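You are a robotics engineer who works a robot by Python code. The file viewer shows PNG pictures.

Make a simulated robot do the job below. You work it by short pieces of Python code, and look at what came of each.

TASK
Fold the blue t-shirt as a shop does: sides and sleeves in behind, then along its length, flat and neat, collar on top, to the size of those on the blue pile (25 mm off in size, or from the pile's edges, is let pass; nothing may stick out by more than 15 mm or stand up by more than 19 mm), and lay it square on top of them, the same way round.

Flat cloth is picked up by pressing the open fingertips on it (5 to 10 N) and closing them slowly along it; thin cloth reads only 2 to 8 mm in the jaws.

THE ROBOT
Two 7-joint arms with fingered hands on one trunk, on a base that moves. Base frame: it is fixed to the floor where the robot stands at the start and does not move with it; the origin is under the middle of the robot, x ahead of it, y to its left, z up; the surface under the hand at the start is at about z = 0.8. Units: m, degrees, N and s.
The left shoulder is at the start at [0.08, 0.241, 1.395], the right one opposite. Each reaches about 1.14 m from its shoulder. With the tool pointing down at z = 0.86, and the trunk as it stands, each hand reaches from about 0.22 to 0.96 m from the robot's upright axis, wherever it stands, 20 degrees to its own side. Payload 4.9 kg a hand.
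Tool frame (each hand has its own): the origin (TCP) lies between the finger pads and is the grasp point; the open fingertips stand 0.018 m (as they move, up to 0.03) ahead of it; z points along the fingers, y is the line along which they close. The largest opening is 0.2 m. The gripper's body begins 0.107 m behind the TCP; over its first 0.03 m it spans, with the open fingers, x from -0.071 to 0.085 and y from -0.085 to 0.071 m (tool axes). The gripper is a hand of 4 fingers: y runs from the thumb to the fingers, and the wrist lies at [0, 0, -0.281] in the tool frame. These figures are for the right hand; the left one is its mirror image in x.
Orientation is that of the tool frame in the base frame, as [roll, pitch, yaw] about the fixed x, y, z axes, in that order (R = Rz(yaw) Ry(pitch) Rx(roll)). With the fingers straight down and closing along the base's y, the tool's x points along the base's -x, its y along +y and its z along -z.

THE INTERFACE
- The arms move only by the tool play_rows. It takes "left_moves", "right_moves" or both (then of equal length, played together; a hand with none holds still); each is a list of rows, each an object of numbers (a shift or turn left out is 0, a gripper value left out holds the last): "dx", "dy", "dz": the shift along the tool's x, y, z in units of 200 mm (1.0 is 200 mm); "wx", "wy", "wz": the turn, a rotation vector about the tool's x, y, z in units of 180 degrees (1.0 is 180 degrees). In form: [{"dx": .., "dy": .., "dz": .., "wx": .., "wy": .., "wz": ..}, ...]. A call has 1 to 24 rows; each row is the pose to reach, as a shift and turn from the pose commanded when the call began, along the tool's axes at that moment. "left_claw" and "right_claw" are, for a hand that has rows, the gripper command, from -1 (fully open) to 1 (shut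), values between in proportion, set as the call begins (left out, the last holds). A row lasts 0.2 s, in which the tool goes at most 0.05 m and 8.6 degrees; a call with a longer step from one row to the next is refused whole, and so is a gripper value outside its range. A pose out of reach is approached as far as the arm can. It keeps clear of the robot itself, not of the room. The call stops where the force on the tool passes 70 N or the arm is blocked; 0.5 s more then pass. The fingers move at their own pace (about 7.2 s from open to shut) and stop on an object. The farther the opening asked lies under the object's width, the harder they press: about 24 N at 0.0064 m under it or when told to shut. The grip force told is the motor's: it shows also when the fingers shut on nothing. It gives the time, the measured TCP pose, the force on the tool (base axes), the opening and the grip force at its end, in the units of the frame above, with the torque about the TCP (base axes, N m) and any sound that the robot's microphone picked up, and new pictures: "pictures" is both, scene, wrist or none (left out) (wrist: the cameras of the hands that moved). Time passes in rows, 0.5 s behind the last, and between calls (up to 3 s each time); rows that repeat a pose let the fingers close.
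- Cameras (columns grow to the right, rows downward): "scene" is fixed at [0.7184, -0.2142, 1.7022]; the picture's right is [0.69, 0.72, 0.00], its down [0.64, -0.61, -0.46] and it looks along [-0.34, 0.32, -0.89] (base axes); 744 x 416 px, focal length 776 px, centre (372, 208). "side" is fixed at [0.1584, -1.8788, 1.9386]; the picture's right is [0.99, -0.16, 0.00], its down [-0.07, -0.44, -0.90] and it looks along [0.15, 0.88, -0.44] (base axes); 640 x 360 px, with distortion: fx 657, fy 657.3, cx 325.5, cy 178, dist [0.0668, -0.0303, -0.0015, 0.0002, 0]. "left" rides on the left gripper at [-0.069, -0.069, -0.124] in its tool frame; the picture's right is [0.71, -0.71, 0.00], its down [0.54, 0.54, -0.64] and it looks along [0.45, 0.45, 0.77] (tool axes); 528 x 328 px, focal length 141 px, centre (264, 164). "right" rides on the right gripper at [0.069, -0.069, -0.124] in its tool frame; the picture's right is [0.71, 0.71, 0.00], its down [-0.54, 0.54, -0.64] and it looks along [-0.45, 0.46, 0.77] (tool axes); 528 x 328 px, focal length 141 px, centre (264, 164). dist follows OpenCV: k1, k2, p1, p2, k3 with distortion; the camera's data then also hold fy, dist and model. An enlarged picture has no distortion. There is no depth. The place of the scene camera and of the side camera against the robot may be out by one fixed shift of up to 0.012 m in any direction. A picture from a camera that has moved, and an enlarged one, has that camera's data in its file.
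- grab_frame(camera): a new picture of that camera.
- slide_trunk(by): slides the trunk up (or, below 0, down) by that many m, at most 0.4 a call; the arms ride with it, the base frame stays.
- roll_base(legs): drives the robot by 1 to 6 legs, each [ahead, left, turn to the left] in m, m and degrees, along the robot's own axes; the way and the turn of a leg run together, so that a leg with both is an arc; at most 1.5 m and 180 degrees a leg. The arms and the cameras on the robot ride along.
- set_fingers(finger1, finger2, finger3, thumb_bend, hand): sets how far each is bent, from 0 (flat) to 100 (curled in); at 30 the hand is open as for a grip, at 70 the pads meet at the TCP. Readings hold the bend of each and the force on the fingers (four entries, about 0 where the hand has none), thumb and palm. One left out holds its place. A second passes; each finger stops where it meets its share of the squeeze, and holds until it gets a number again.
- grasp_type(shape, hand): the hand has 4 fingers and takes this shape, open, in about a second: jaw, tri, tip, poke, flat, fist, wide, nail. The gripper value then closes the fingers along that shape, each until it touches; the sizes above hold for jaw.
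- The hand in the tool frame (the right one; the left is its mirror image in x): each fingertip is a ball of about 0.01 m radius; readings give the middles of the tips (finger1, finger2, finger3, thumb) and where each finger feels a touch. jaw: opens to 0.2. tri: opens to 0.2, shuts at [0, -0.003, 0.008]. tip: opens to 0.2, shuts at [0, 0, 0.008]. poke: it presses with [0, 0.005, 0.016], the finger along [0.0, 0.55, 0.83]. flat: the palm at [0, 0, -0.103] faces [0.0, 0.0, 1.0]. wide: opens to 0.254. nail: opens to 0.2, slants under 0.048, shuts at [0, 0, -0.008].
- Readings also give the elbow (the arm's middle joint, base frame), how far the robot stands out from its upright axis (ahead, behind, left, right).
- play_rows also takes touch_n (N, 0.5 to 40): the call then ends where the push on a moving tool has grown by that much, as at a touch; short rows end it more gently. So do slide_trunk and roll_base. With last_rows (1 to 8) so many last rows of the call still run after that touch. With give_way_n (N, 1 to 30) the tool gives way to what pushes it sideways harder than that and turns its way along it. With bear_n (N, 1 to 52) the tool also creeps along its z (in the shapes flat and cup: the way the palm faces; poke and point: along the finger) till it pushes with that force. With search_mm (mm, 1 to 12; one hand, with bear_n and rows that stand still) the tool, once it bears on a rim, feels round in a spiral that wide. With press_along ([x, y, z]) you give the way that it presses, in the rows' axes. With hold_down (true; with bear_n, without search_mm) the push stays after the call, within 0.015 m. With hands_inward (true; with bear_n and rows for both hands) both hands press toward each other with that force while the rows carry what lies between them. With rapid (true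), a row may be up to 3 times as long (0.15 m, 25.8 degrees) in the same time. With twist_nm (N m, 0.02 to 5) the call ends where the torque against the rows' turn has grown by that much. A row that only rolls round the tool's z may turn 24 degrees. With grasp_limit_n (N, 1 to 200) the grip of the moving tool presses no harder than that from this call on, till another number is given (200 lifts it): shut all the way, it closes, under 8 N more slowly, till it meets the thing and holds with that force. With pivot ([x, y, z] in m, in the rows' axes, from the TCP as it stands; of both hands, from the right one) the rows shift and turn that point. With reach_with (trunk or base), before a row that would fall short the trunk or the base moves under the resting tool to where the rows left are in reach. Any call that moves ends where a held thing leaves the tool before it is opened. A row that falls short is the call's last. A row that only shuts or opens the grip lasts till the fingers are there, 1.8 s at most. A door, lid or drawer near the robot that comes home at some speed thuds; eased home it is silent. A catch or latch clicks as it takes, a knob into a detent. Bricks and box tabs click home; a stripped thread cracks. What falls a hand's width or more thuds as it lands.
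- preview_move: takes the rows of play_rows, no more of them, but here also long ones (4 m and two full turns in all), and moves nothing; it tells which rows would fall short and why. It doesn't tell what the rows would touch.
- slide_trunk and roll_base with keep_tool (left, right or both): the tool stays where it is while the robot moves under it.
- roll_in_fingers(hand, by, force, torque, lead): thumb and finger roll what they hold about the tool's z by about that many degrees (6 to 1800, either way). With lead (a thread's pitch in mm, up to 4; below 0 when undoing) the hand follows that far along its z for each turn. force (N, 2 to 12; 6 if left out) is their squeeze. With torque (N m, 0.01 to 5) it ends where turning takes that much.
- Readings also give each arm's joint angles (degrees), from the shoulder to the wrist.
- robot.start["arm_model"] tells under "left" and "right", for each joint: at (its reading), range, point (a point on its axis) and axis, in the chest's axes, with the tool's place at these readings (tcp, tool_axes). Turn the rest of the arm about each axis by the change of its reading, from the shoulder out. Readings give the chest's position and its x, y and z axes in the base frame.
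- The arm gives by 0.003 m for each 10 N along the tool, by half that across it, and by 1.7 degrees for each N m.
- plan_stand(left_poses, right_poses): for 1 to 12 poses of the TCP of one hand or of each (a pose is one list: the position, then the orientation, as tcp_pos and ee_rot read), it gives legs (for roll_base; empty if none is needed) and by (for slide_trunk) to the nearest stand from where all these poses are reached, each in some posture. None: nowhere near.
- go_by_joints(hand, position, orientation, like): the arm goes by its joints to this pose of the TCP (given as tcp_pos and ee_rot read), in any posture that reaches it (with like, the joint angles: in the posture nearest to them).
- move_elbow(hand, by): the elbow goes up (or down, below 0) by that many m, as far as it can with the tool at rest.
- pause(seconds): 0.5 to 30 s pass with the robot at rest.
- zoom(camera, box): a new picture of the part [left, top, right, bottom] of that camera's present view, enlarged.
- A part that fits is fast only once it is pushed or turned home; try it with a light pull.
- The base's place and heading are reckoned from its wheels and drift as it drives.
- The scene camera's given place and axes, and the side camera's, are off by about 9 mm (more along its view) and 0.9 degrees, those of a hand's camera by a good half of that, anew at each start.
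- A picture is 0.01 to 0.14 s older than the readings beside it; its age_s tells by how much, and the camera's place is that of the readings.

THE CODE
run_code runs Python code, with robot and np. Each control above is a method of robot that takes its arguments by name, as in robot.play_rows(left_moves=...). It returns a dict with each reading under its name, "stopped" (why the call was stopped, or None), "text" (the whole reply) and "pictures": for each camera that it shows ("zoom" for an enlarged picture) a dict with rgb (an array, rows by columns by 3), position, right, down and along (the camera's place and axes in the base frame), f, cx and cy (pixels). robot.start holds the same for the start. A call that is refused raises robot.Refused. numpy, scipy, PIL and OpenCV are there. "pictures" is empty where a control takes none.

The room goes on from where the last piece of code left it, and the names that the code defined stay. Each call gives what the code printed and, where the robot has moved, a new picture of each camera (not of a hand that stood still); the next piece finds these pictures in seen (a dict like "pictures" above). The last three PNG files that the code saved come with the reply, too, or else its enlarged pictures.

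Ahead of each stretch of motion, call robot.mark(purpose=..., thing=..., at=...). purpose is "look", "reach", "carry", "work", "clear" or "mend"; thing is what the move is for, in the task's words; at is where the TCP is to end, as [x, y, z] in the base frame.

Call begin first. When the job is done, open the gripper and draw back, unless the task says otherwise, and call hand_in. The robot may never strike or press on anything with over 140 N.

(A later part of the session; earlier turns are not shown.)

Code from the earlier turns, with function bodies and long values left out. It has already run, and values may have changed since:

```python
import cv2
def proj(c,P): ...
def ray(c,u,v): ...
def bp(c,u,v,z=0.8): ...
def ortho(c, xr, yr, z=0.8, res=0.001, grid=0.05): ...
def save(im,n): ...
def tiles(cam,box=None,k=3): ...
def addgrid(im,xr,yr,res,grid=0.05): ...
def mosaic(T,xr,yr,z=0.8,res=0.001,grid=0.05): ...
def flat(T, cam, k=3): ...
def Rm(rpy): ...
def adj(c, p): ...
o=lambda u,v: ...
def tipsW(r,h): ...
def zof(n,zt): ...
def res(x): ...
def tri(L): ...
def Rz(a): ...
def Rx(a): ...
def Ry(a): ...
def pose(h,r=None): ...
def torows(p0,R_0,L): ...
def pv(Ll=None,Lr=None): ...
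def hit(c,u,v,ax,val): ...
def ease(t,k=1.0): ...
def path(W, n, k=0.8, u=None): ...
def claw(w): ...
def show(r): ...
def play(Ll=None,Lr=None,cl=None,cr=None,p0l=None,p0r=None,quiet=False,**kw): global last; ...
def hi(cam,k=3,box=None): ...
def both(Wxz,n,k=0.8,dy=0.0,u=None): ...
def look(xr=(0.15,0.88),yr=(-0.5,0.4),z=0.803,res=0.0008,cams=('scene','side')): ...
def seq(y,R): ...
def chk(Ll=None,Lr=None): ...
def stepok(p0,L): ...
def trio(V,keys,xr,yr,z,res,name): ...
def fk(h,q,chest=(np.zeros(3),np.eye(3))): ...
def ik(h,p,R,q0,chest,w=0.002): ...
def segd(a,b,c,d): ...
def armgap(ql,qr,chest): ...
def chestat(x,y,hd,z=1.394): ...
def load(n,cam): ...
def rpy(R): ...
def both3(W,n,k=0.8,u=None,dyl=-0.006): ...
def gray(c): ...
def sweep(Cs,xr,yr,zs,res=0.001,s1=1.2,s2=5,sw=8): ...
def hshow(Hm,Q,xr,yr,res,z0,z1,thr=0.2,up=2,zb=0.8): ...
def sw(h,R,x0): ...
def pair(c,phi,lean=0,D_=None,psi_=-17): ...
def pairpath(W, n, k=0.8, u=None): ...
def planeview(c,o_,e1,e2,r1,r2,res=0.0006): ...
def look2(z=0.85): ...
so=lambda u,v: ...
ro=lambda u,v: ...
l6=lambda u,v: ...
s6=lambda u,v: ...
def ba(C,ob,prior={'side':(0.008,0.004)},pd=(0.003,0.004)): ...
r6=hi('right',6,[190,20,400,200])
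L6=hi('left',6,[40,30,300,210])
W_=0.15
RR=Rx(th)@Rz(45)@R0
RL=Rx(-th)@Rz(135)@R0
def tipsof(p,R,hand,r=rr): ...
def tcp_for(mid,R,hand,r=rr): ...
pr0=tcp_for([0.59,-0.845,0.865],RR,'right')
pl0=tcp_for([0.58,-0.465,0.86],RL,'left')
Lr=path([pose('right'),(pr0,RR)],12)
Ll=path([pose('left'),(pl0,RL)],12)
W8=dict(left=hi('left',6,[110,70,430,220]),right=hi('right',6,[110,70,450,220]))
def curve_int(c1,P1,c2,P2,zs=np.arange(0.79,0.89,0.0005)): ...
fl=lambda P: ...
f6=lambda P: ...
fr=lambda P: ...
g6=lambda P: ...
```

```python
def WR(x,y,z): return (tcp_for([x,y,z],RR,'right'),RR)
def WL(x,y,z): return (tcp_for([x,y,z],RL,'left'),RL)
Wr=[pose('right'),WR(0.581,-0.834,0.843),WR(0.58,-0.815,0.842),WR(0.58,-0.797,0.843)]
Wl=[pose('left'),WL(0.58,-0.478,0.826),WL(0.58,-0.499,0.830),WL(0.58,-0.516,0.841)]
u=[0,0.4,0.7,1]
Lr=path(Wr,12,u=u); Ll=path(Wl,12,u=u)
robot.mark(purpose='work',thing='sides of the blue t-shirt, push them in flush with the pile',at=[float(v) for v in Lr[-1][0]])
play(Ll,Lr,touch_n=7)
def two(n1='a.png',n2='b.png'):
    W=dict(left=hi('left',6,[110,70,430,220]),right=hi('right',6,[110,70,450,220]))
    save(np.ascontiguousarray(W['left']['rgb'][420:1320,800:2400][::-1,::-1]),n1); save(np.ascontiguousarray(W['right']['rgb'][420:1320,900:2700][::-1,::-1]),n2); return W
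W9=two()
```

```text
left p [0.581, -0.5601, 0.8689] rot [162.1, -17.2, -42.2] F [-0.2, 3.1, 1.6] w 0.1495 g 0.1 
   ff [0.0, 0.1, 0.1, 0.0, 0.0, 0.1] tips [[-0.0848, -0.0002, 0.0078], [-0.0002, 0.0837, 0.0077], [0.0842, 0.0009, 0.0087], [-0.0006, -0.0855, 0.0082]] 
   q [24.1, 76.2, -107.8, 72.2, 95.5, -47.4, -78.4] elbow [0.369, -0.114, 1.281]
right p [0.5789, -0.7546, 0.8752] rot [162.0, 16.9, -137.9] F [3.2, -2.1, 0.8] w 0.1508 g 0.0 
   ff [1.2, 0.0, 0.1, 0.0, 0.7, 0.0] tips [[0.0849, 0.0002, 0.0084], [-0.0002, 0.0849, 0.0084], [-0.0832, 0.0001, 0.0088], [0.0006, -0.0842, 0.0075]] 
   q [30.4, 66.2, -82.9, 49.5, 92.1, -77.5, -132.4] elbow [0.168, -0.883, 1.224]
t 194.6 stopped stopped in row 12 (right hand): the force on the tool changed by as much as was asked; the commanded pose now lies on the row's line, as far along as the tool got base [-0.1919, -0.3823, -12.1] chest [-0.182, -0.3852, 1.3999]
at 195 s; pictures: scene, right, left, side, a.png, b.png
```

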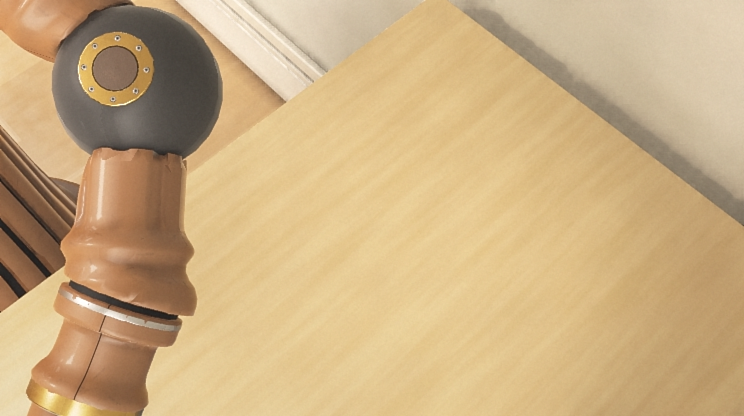

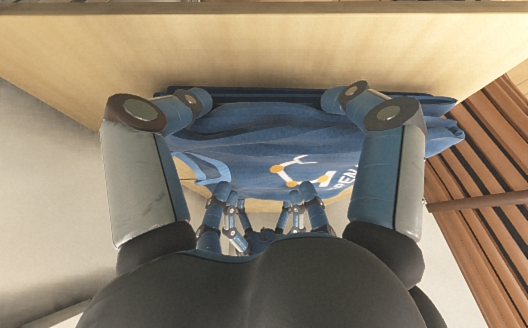

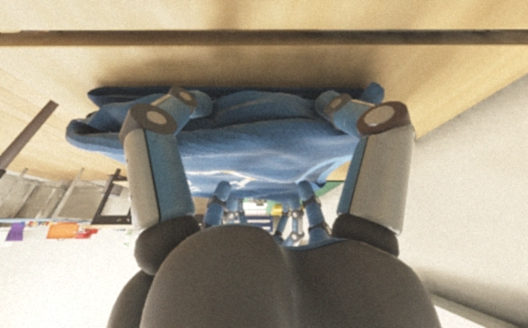

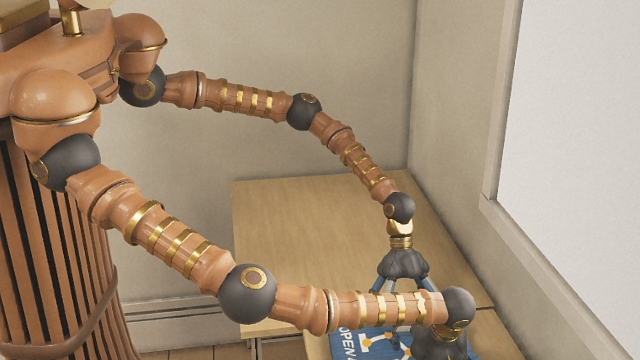

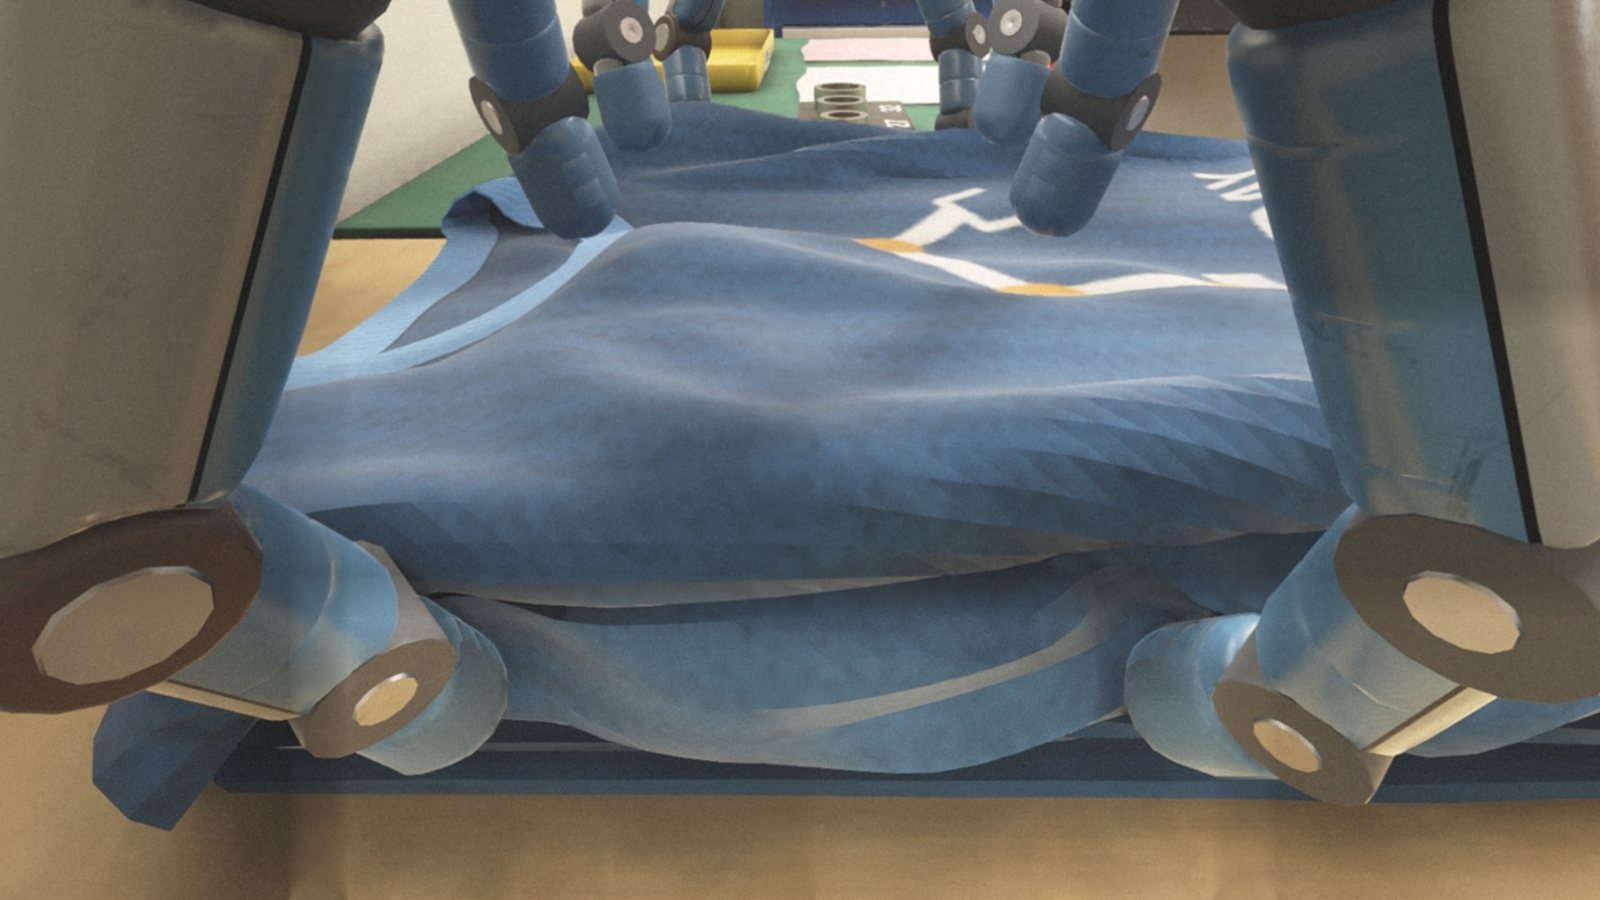

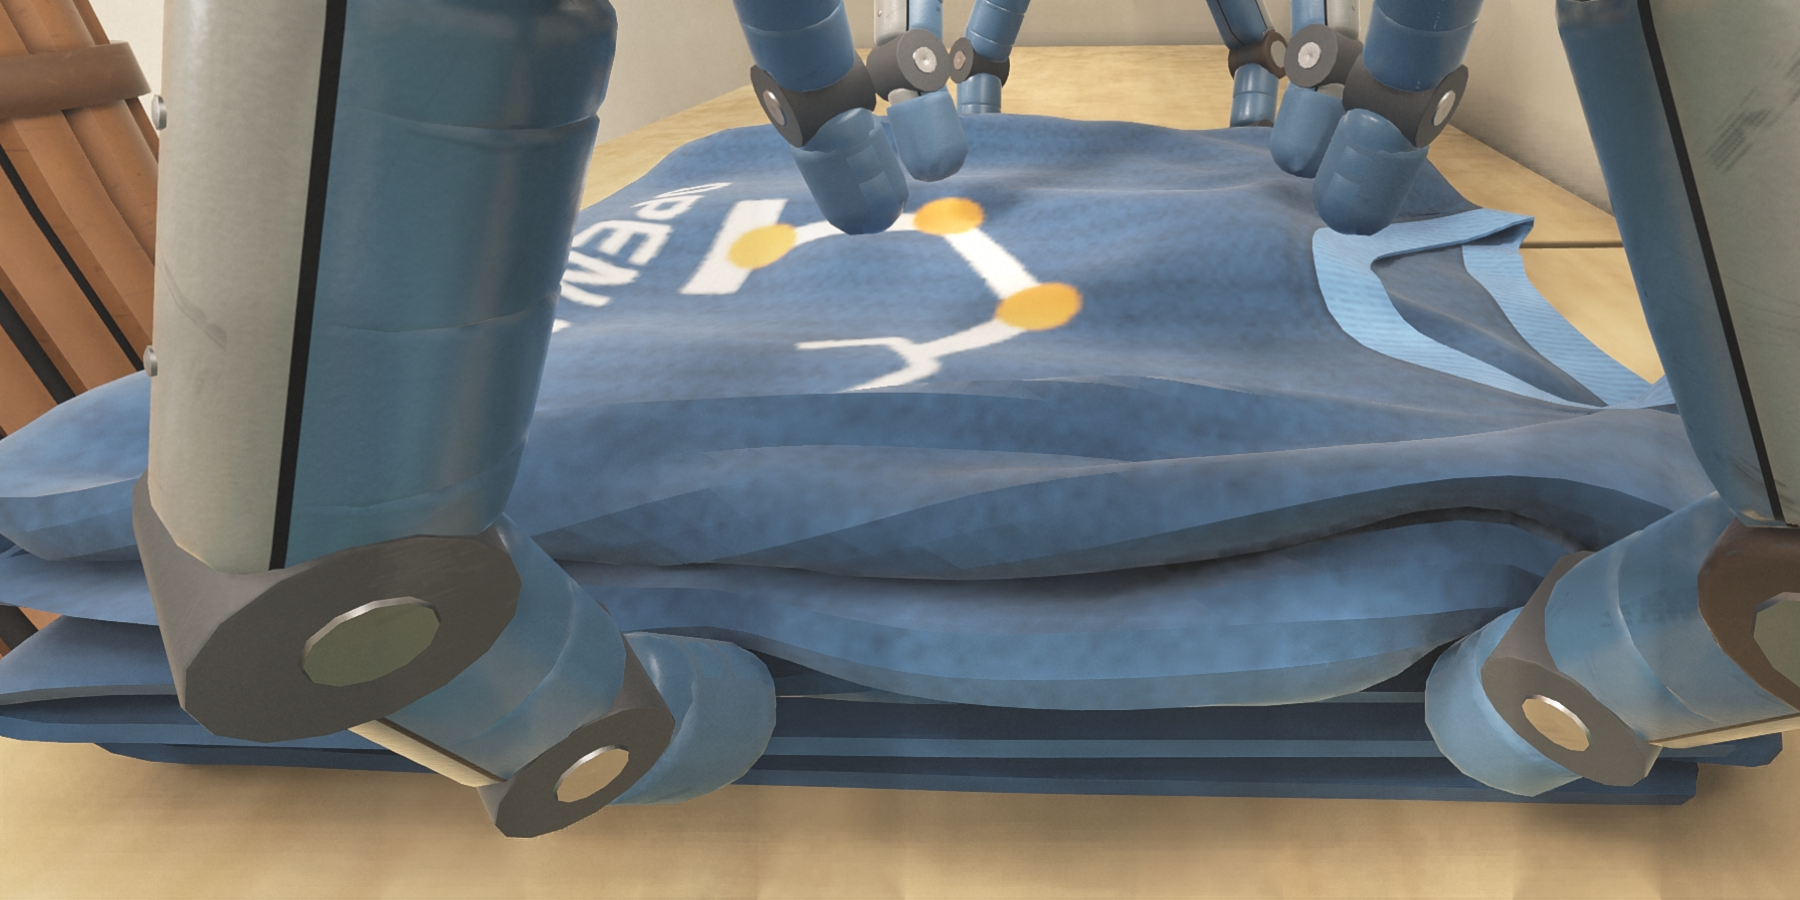

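```python
c=hi('left',6,[40,60,430,220]); W9['leftw']=c
save(np.ascontiguousarray(c['rgb'][420:1020,1700:2500][::-1,::-1].repeat(2,0).repeat(2,1)),'a.png')
save(np.ascontiguousarray(c['rgb'][420:1020,300:1100][::-1,::-1].repeat(2,0).repeat(2,1)),'b.png')
save(cv2.resize(L6['rgb'][780:1100,1500:1720],None,fx=4,fy=4,interpolation=cv2.INTER_CUBIC),'c.png')
for q in [(170,830),(95,780),(100,715),(230,790),(215,775)]:
    print(q,[np.round(bp(W9['left'],*fl([q])[0],z),3) for z in (0.80,0.81,0.82,0.83,0.84)])
print([np.round(bp(L6,*f6([(998,718)])[0],z),3) for z in (0.80,0.81,0.82,0.83,0.84)])
print(tri([(L6,f6([(998,718)])[0]),(W9['left'],fl([(170,830)])[0])]))
```

```text
(170, 830) [array([ 0.699, -0.514,  0.8  ]), array([ 0.69 , -0.507,  0.81 ]), array([ 0.682, -0.5  ,  0.82 ]), array([ 0.674, -0.493,  0.83 ]), array([ 0.666, -0.486,  0.84 ])]
(95, 780) [array([ 0.72 , -0.523,  0.8  ]), array([ 0.71 , -0.516,  0.81 ]), array([ 0.701, -0.508,  0.82 ]), array([ 0.691, -0.501,  0.83 ]), array([ 0.682, -0.493,  0.84 ])]
(100, 715) [array([ 0.73 , -0.538,  0.8  ]), array([ 0.72, -0.53,  0.81]), array([ 0.71 , -0.521,  0.82 ]), array([ 0.7  , -0.513,  0.83 ]), array([ 0.689, -0.504,  0.84 ])]
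(230, 790) [array([ 0.693, -0.521,  0.8  ]), array([ 0.685, -0.514,  0.81 ]), array([ 0.677, -0.507,  0.82 ]), array([ 0.67 , -0.499,  0.83 ]), array([ 0.662, -0.492,  0.84 ])]
(215, 775) [array([ 0.698, -0.525,  0.8  ]), array([ 0.69 , -0.517,  0.81 ]), array([ 0.682, -0.509,  0.82 ]), array([ 0.674, -0.502,  0.83 ]), array([ 0.665, -0.494,  0.84 ])]
[array([ 0.699, -0.506,  0.8  ]), array([ 0.688, -0.503,  0.81 ]), array([ 0.677, -0.499,  0.82 ]), array([ 0.667, -0.496,  0.83 ]), array([ 0.656, -0.492,  0.84 ])]
(array([ 0.68512109, -0.50216752,  0.81460197]), [array([-0.1,  2.8]), array([-4.1, -7.7])])
at 195 s; pictures: a.png, b.png, c.png
```

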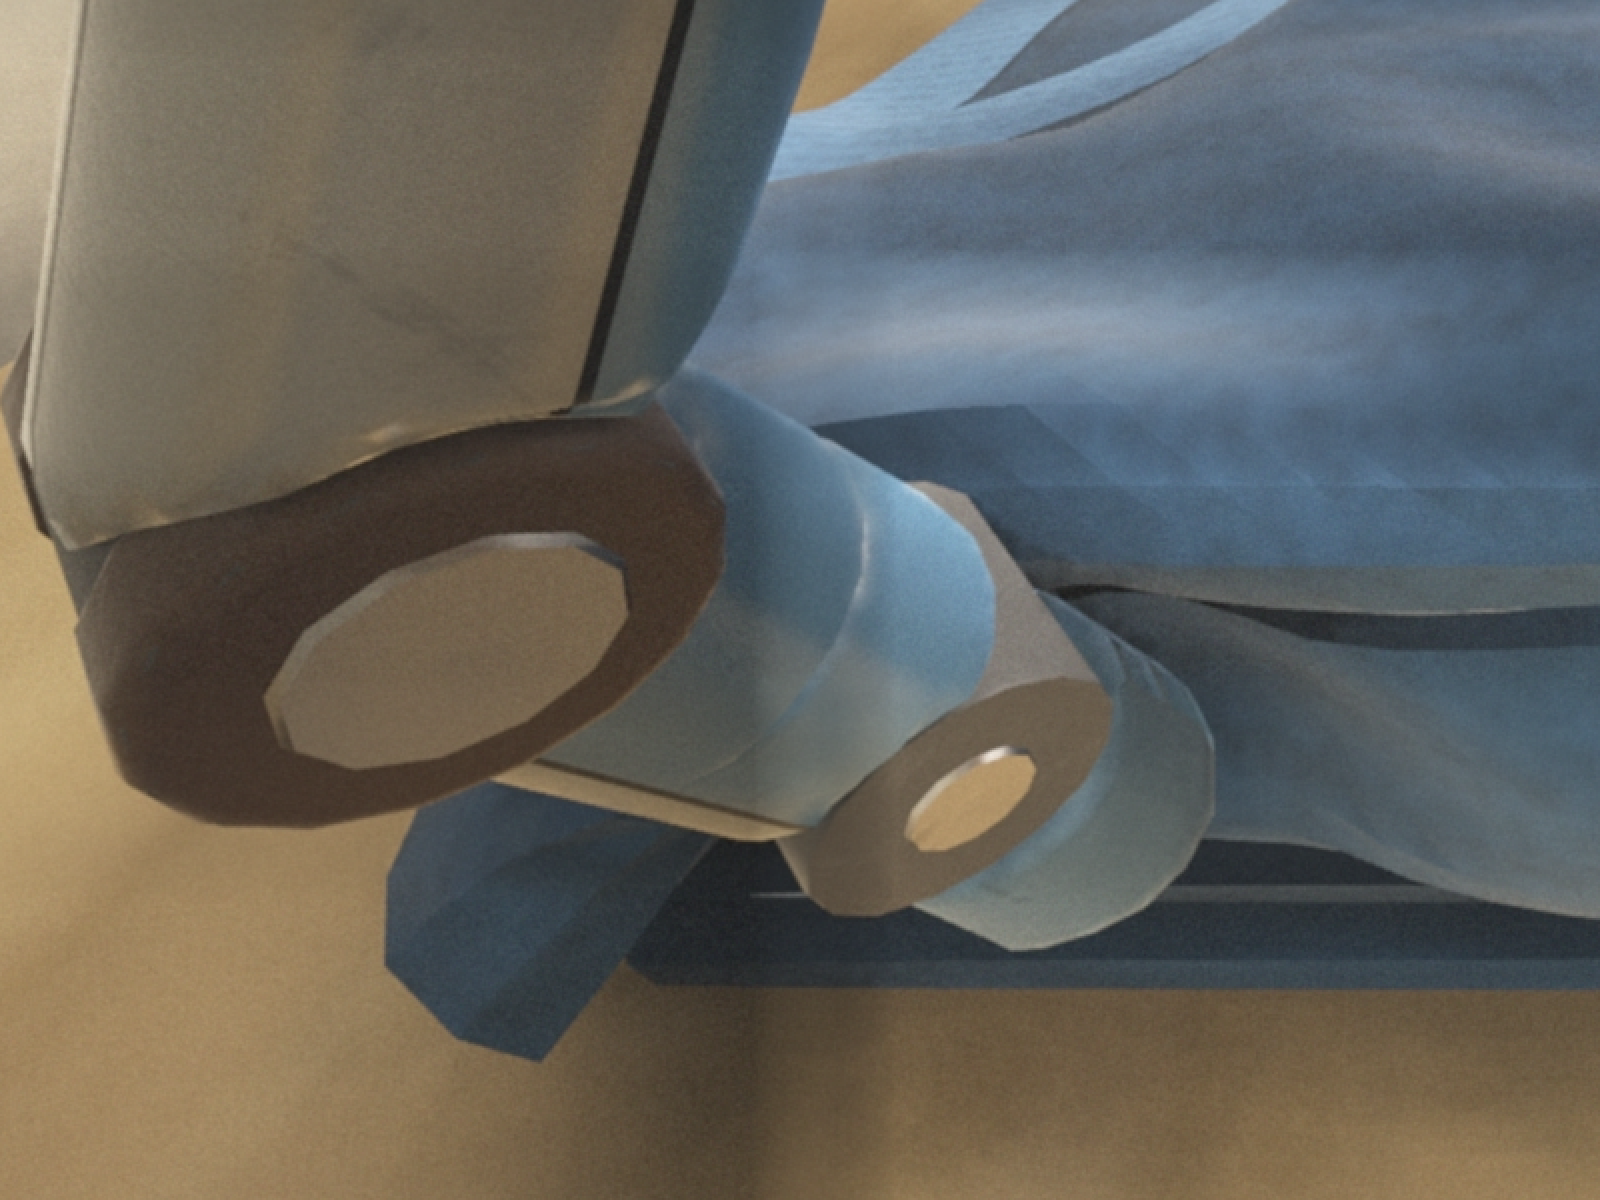

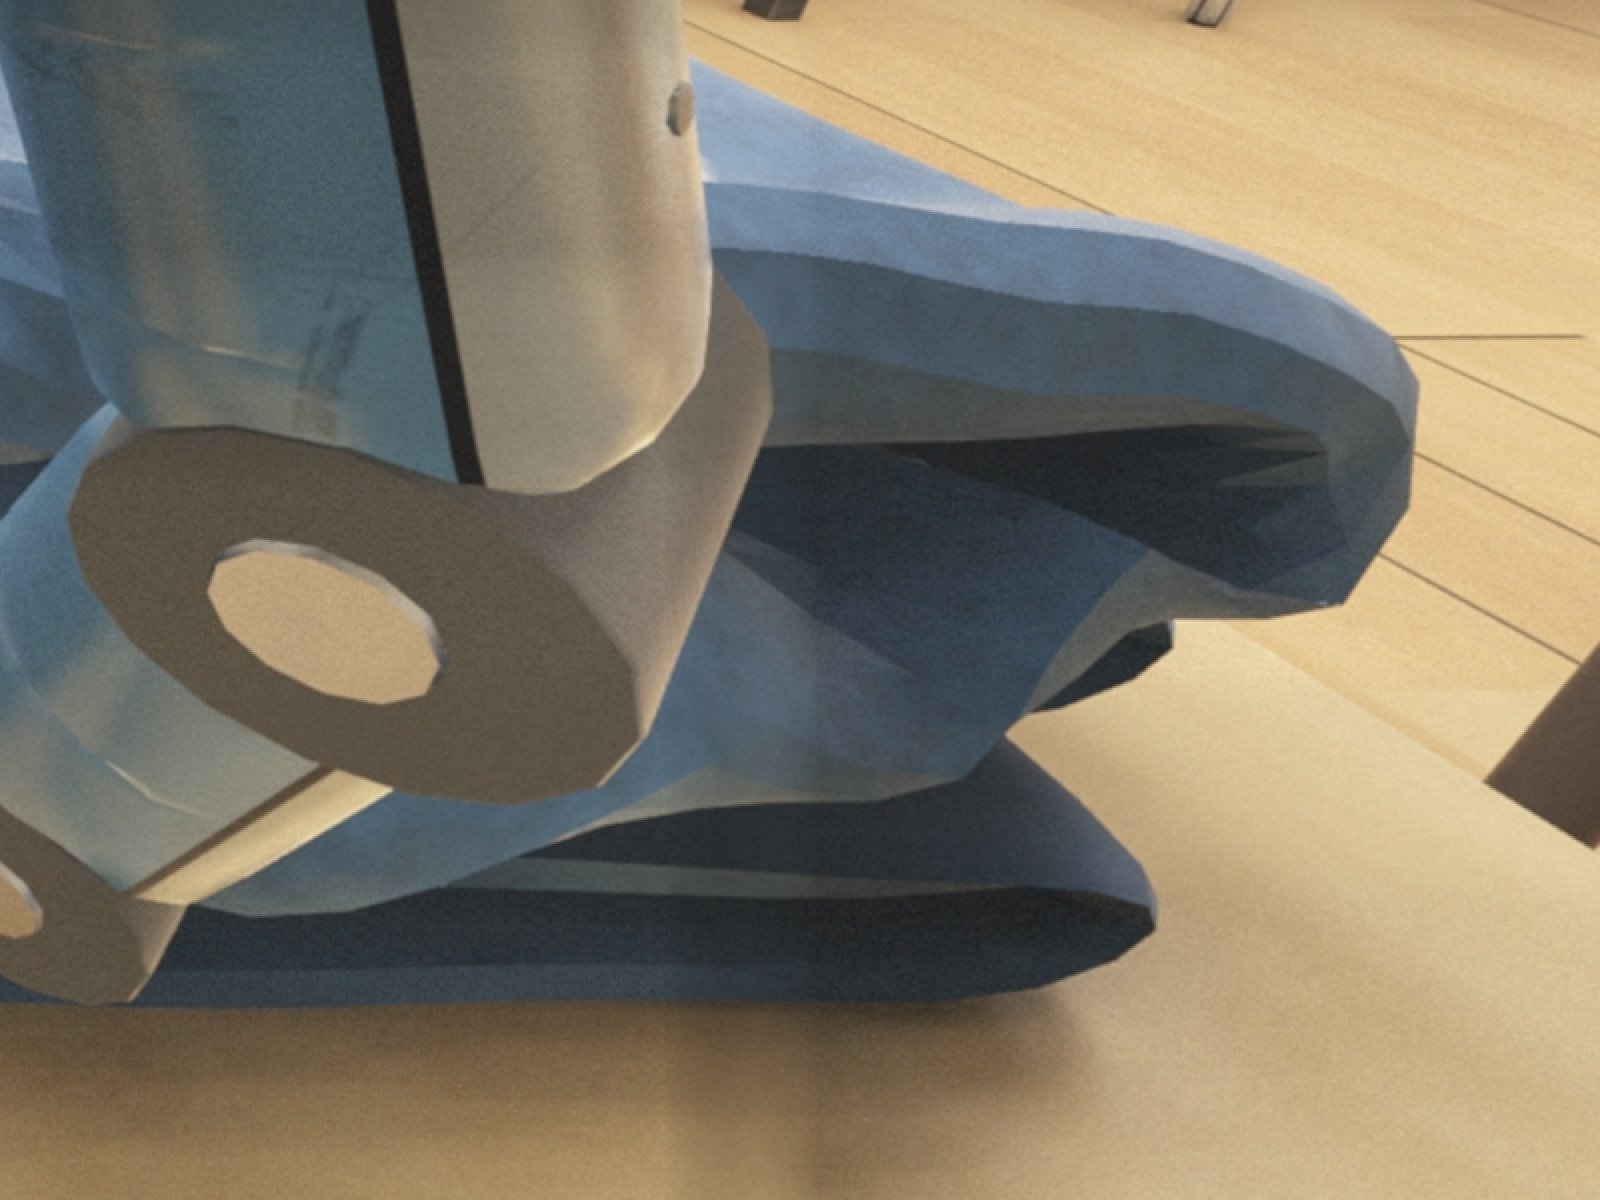

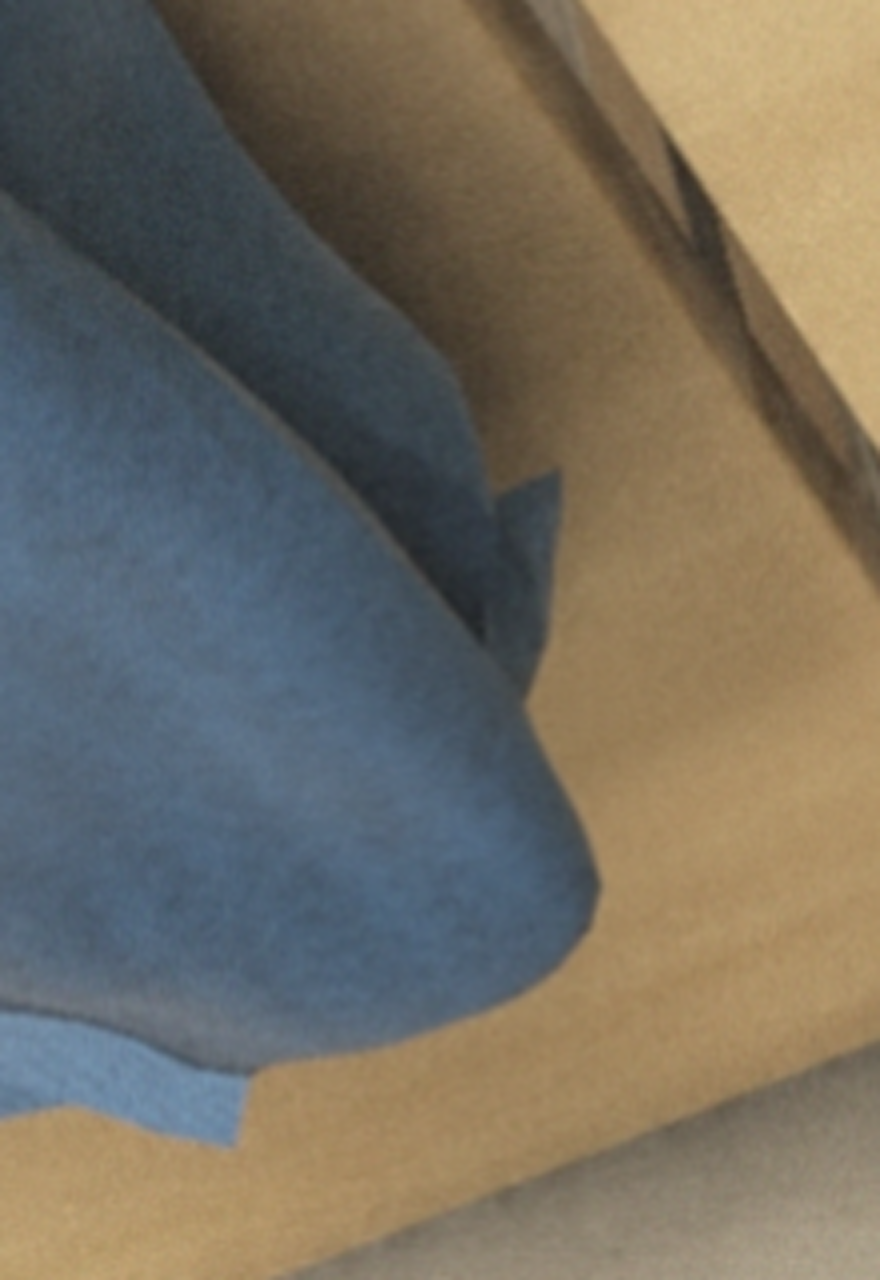

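```python
Wr=[pose('right'),WR(0.585,-0.828,0.848),WR(0.632,-0.838,0.85)]
Wl=[pose('left'),WL(0.585,-0.484,0.838),WL(0.635,-0.472,0.825)]
u=[0,0.45,1]
Lr=path(Wr,7,u=u); Ll=path(Wl,7,u=u)
if chk(Ll,Lr+[] ):
    chk(None,[WR(0.632,-0.838,0.85),WR(0.632,-0.79,0.85)])
    robot.mark(purpose='reach',thing='sides of the blue t-shirt, next places to push in',at=[float(v) for v in Lr[-1][0]])
    play(Ll,Lr)
    W10=two()
```

```text
right hand would fall short: row 6, 7 (row 6: the arm is stretched; short by 0.007 m and 0.0 degrees; the last pose is in reach with the trunk moved by -0.05 m; with reach_with the robot looks for a place from which the rows are in reach)
at 195 s; pictures: scene, side
```

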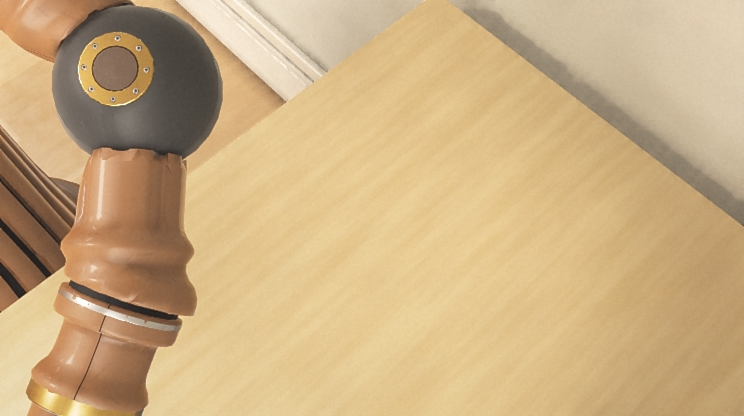

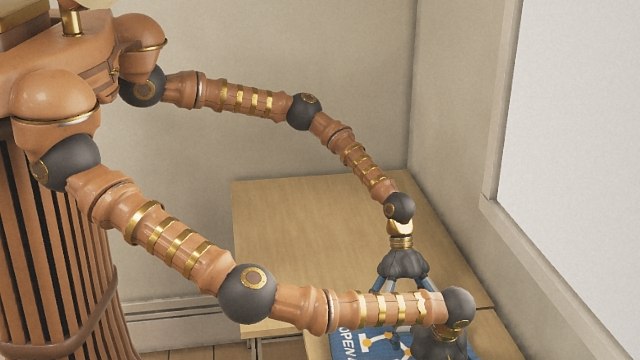

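```python
Wr=[pose('right'),WR(0.585,-0.826,0.849),WR(0.614,-0.836,0.851)]
Lr=path(Wr,7,u=u); Ll=path(Wl,7,u=u)
if chk(Ll,Lr):
    robot.mark(purpose='reach',thing='sides of the blue t-shirt, next places to push in',at=[float(v) for v in Lr[-1][0]])
    play(Ll,Lr)
    W10=two()
```

```text
every row is in reach

left p [0.6339, -0.5242, 0.8568] rot [161.6, -17.6, -42.3] F [1.2, -1.3, -0.1] w 0.1482 g 0.1 
   ff [0.0, 0.1, 0.2, 0.1, 0.1, 0.0] tips [[-0.0843, 0.0005, 0.0076], [-0.0002, 0.0837, 0.0077], [0.0842, 0.0009, 0.0087], [0.0002, -0.0841, 0.0087]] 
   q [23.9, 73.5, -104.3, 61.4, 100.8, -50.5, -91.6] elbow [0.364, -0.118, 1.263]
right p [0.6172, -0.7857, 0.8827] rot [161.4, 17.6, -137.7] F [-0.5, 0.2, 1.4] w 0.1502 g 0.1 
   ff [0.1, 0.0, 0.0, 0.1, 0.0, 0.0] tips [[0.0849, 0.0002, 0.0084], [-0.0002, 0.0849, 0.0084], [-0.0832, 0.0001, 0.0088], [0.0006, -0.0842, 0.0075]] 
   q [18.2, 69.8, -77.6, 23.0, 96.3, -80.5, -147.9] elbow [0.222, -0.815, 1.254]
t 197.1 stopped None base [-0.192, -0.3824, -12.1] chest [-0.1818, -0.3853, 1.3998]
at 197 s; pictures: scene, right, left, side, a.png, b.png
```

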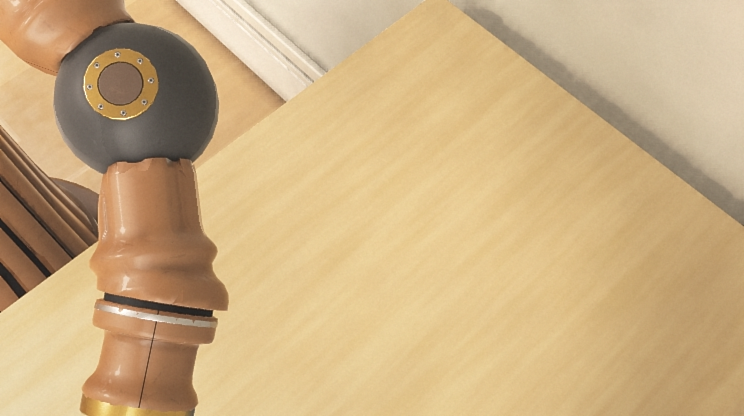

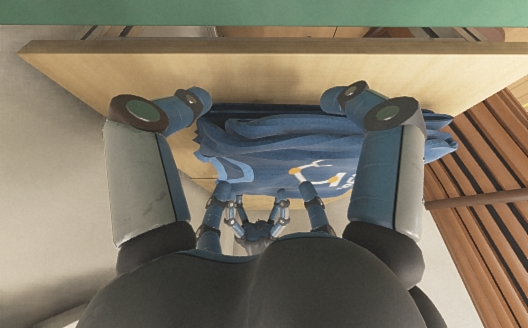

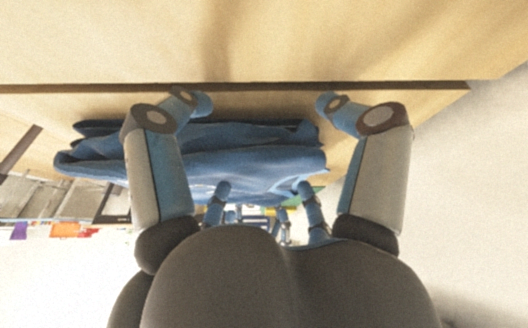

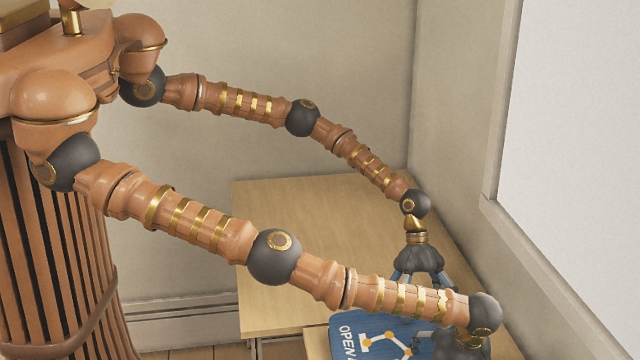

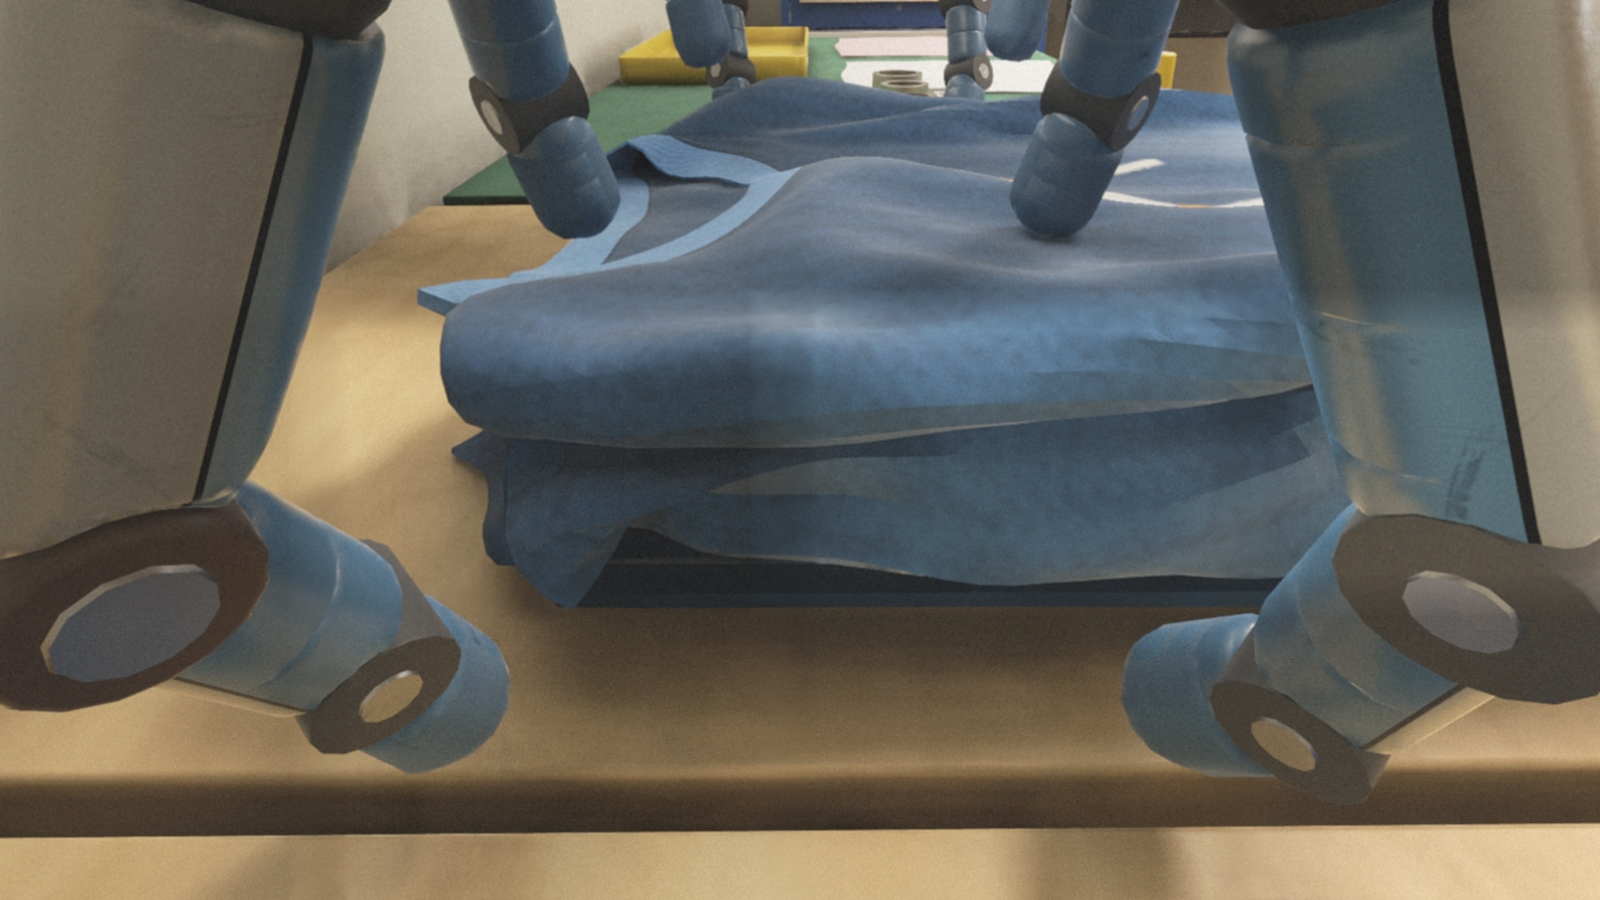

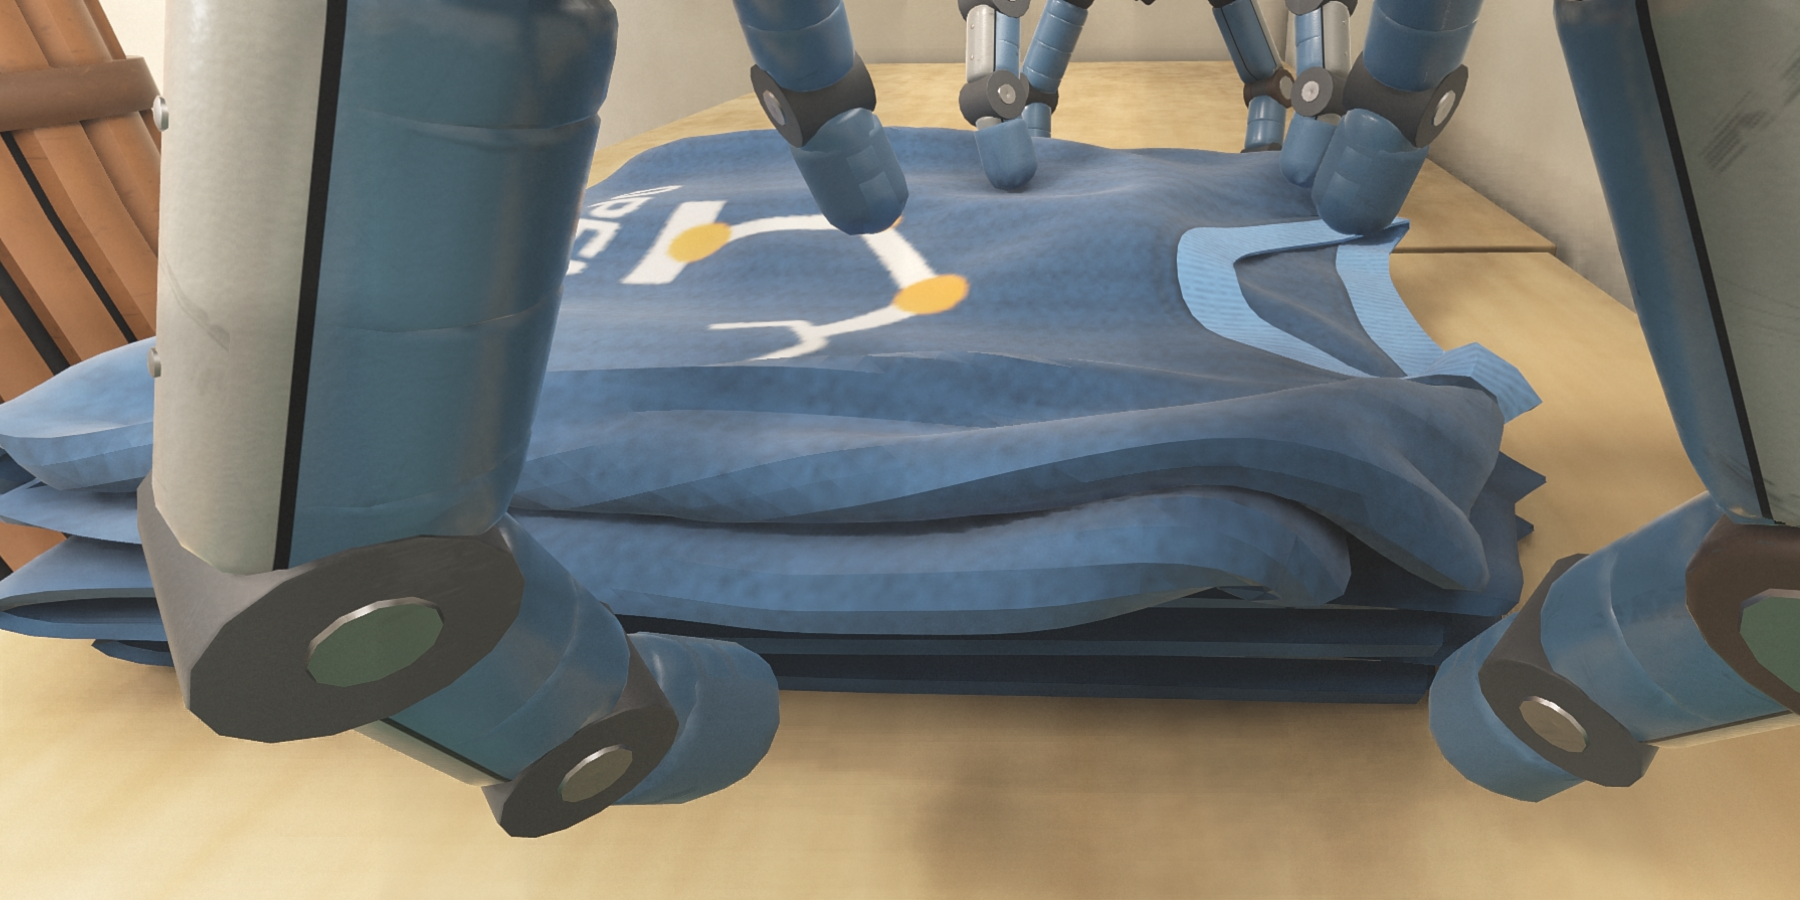

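```python
PB=np.array([[.6414,-.4955,.832],[.6268,-.4998,.8255],[.6065,-.5036,.82],[.5869,-.5034,.8185],[.5633,-.5011,.824],[.5426,-.4999,.8285],[.5191,-.5019,.829],[.685,-.502,.8146]])
PT=np.array([[.6678,-.5093,.8525],[.6369,-.5096,.8505],[.6062,-.5144,.8485],[.5738,-.518,.8505],[.54,-.5239,.8515],[.5056,-.5282,.855]])
MB=np.array([[.5245,-.8082,.8395],[.5486,-.8089,.8375],[.5788,-.8098,.836],[.6082,-.815,.841],[.6269,-.8156,.8465],[.6469,-.8145,.8415],[.6535,-.8161,.845]])
MT=np.array([[.4677,-.788,.8535],[.5035,-.7911,.8525],[.5365,-.7946,.853],[.5682,-.7974,.854],[.5989,-.7998,.8585],[.6283,-.8017,.862]])
def over(c,sets,box):
    im=np.ascontiguousarray(c['rgb']).copy()
    for P,col in sets:
        for q in proj(c,P): cv2.circle(im,(int(q[0]),int(q[1])),4,col,-1)
    return np.ascontiguousarray(im[box[1]:box[3],box[0]:box[2]][::-1,::-1])
save(over(W10['left'],[(PB,(255,0,0)),(PT,(255,255,0)),(PB+[0,-.01,0],(0,255,0))],[800,420,2400,1320]),'a.png')
save(over(W10['right'],[(MB,(255,0,0)),(MT,(255,255,0)),(MB+[0,.01,0],(0,255,0))],[900,420,2700,1320]),'b.png')
s=hi('side',6,[330,290,500,360]); save(s['rgb'][290*6:360*6,330*6:500*6],'c.png')
```

```text
at 197 s; pictures: a.png, b.png, c.png
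```

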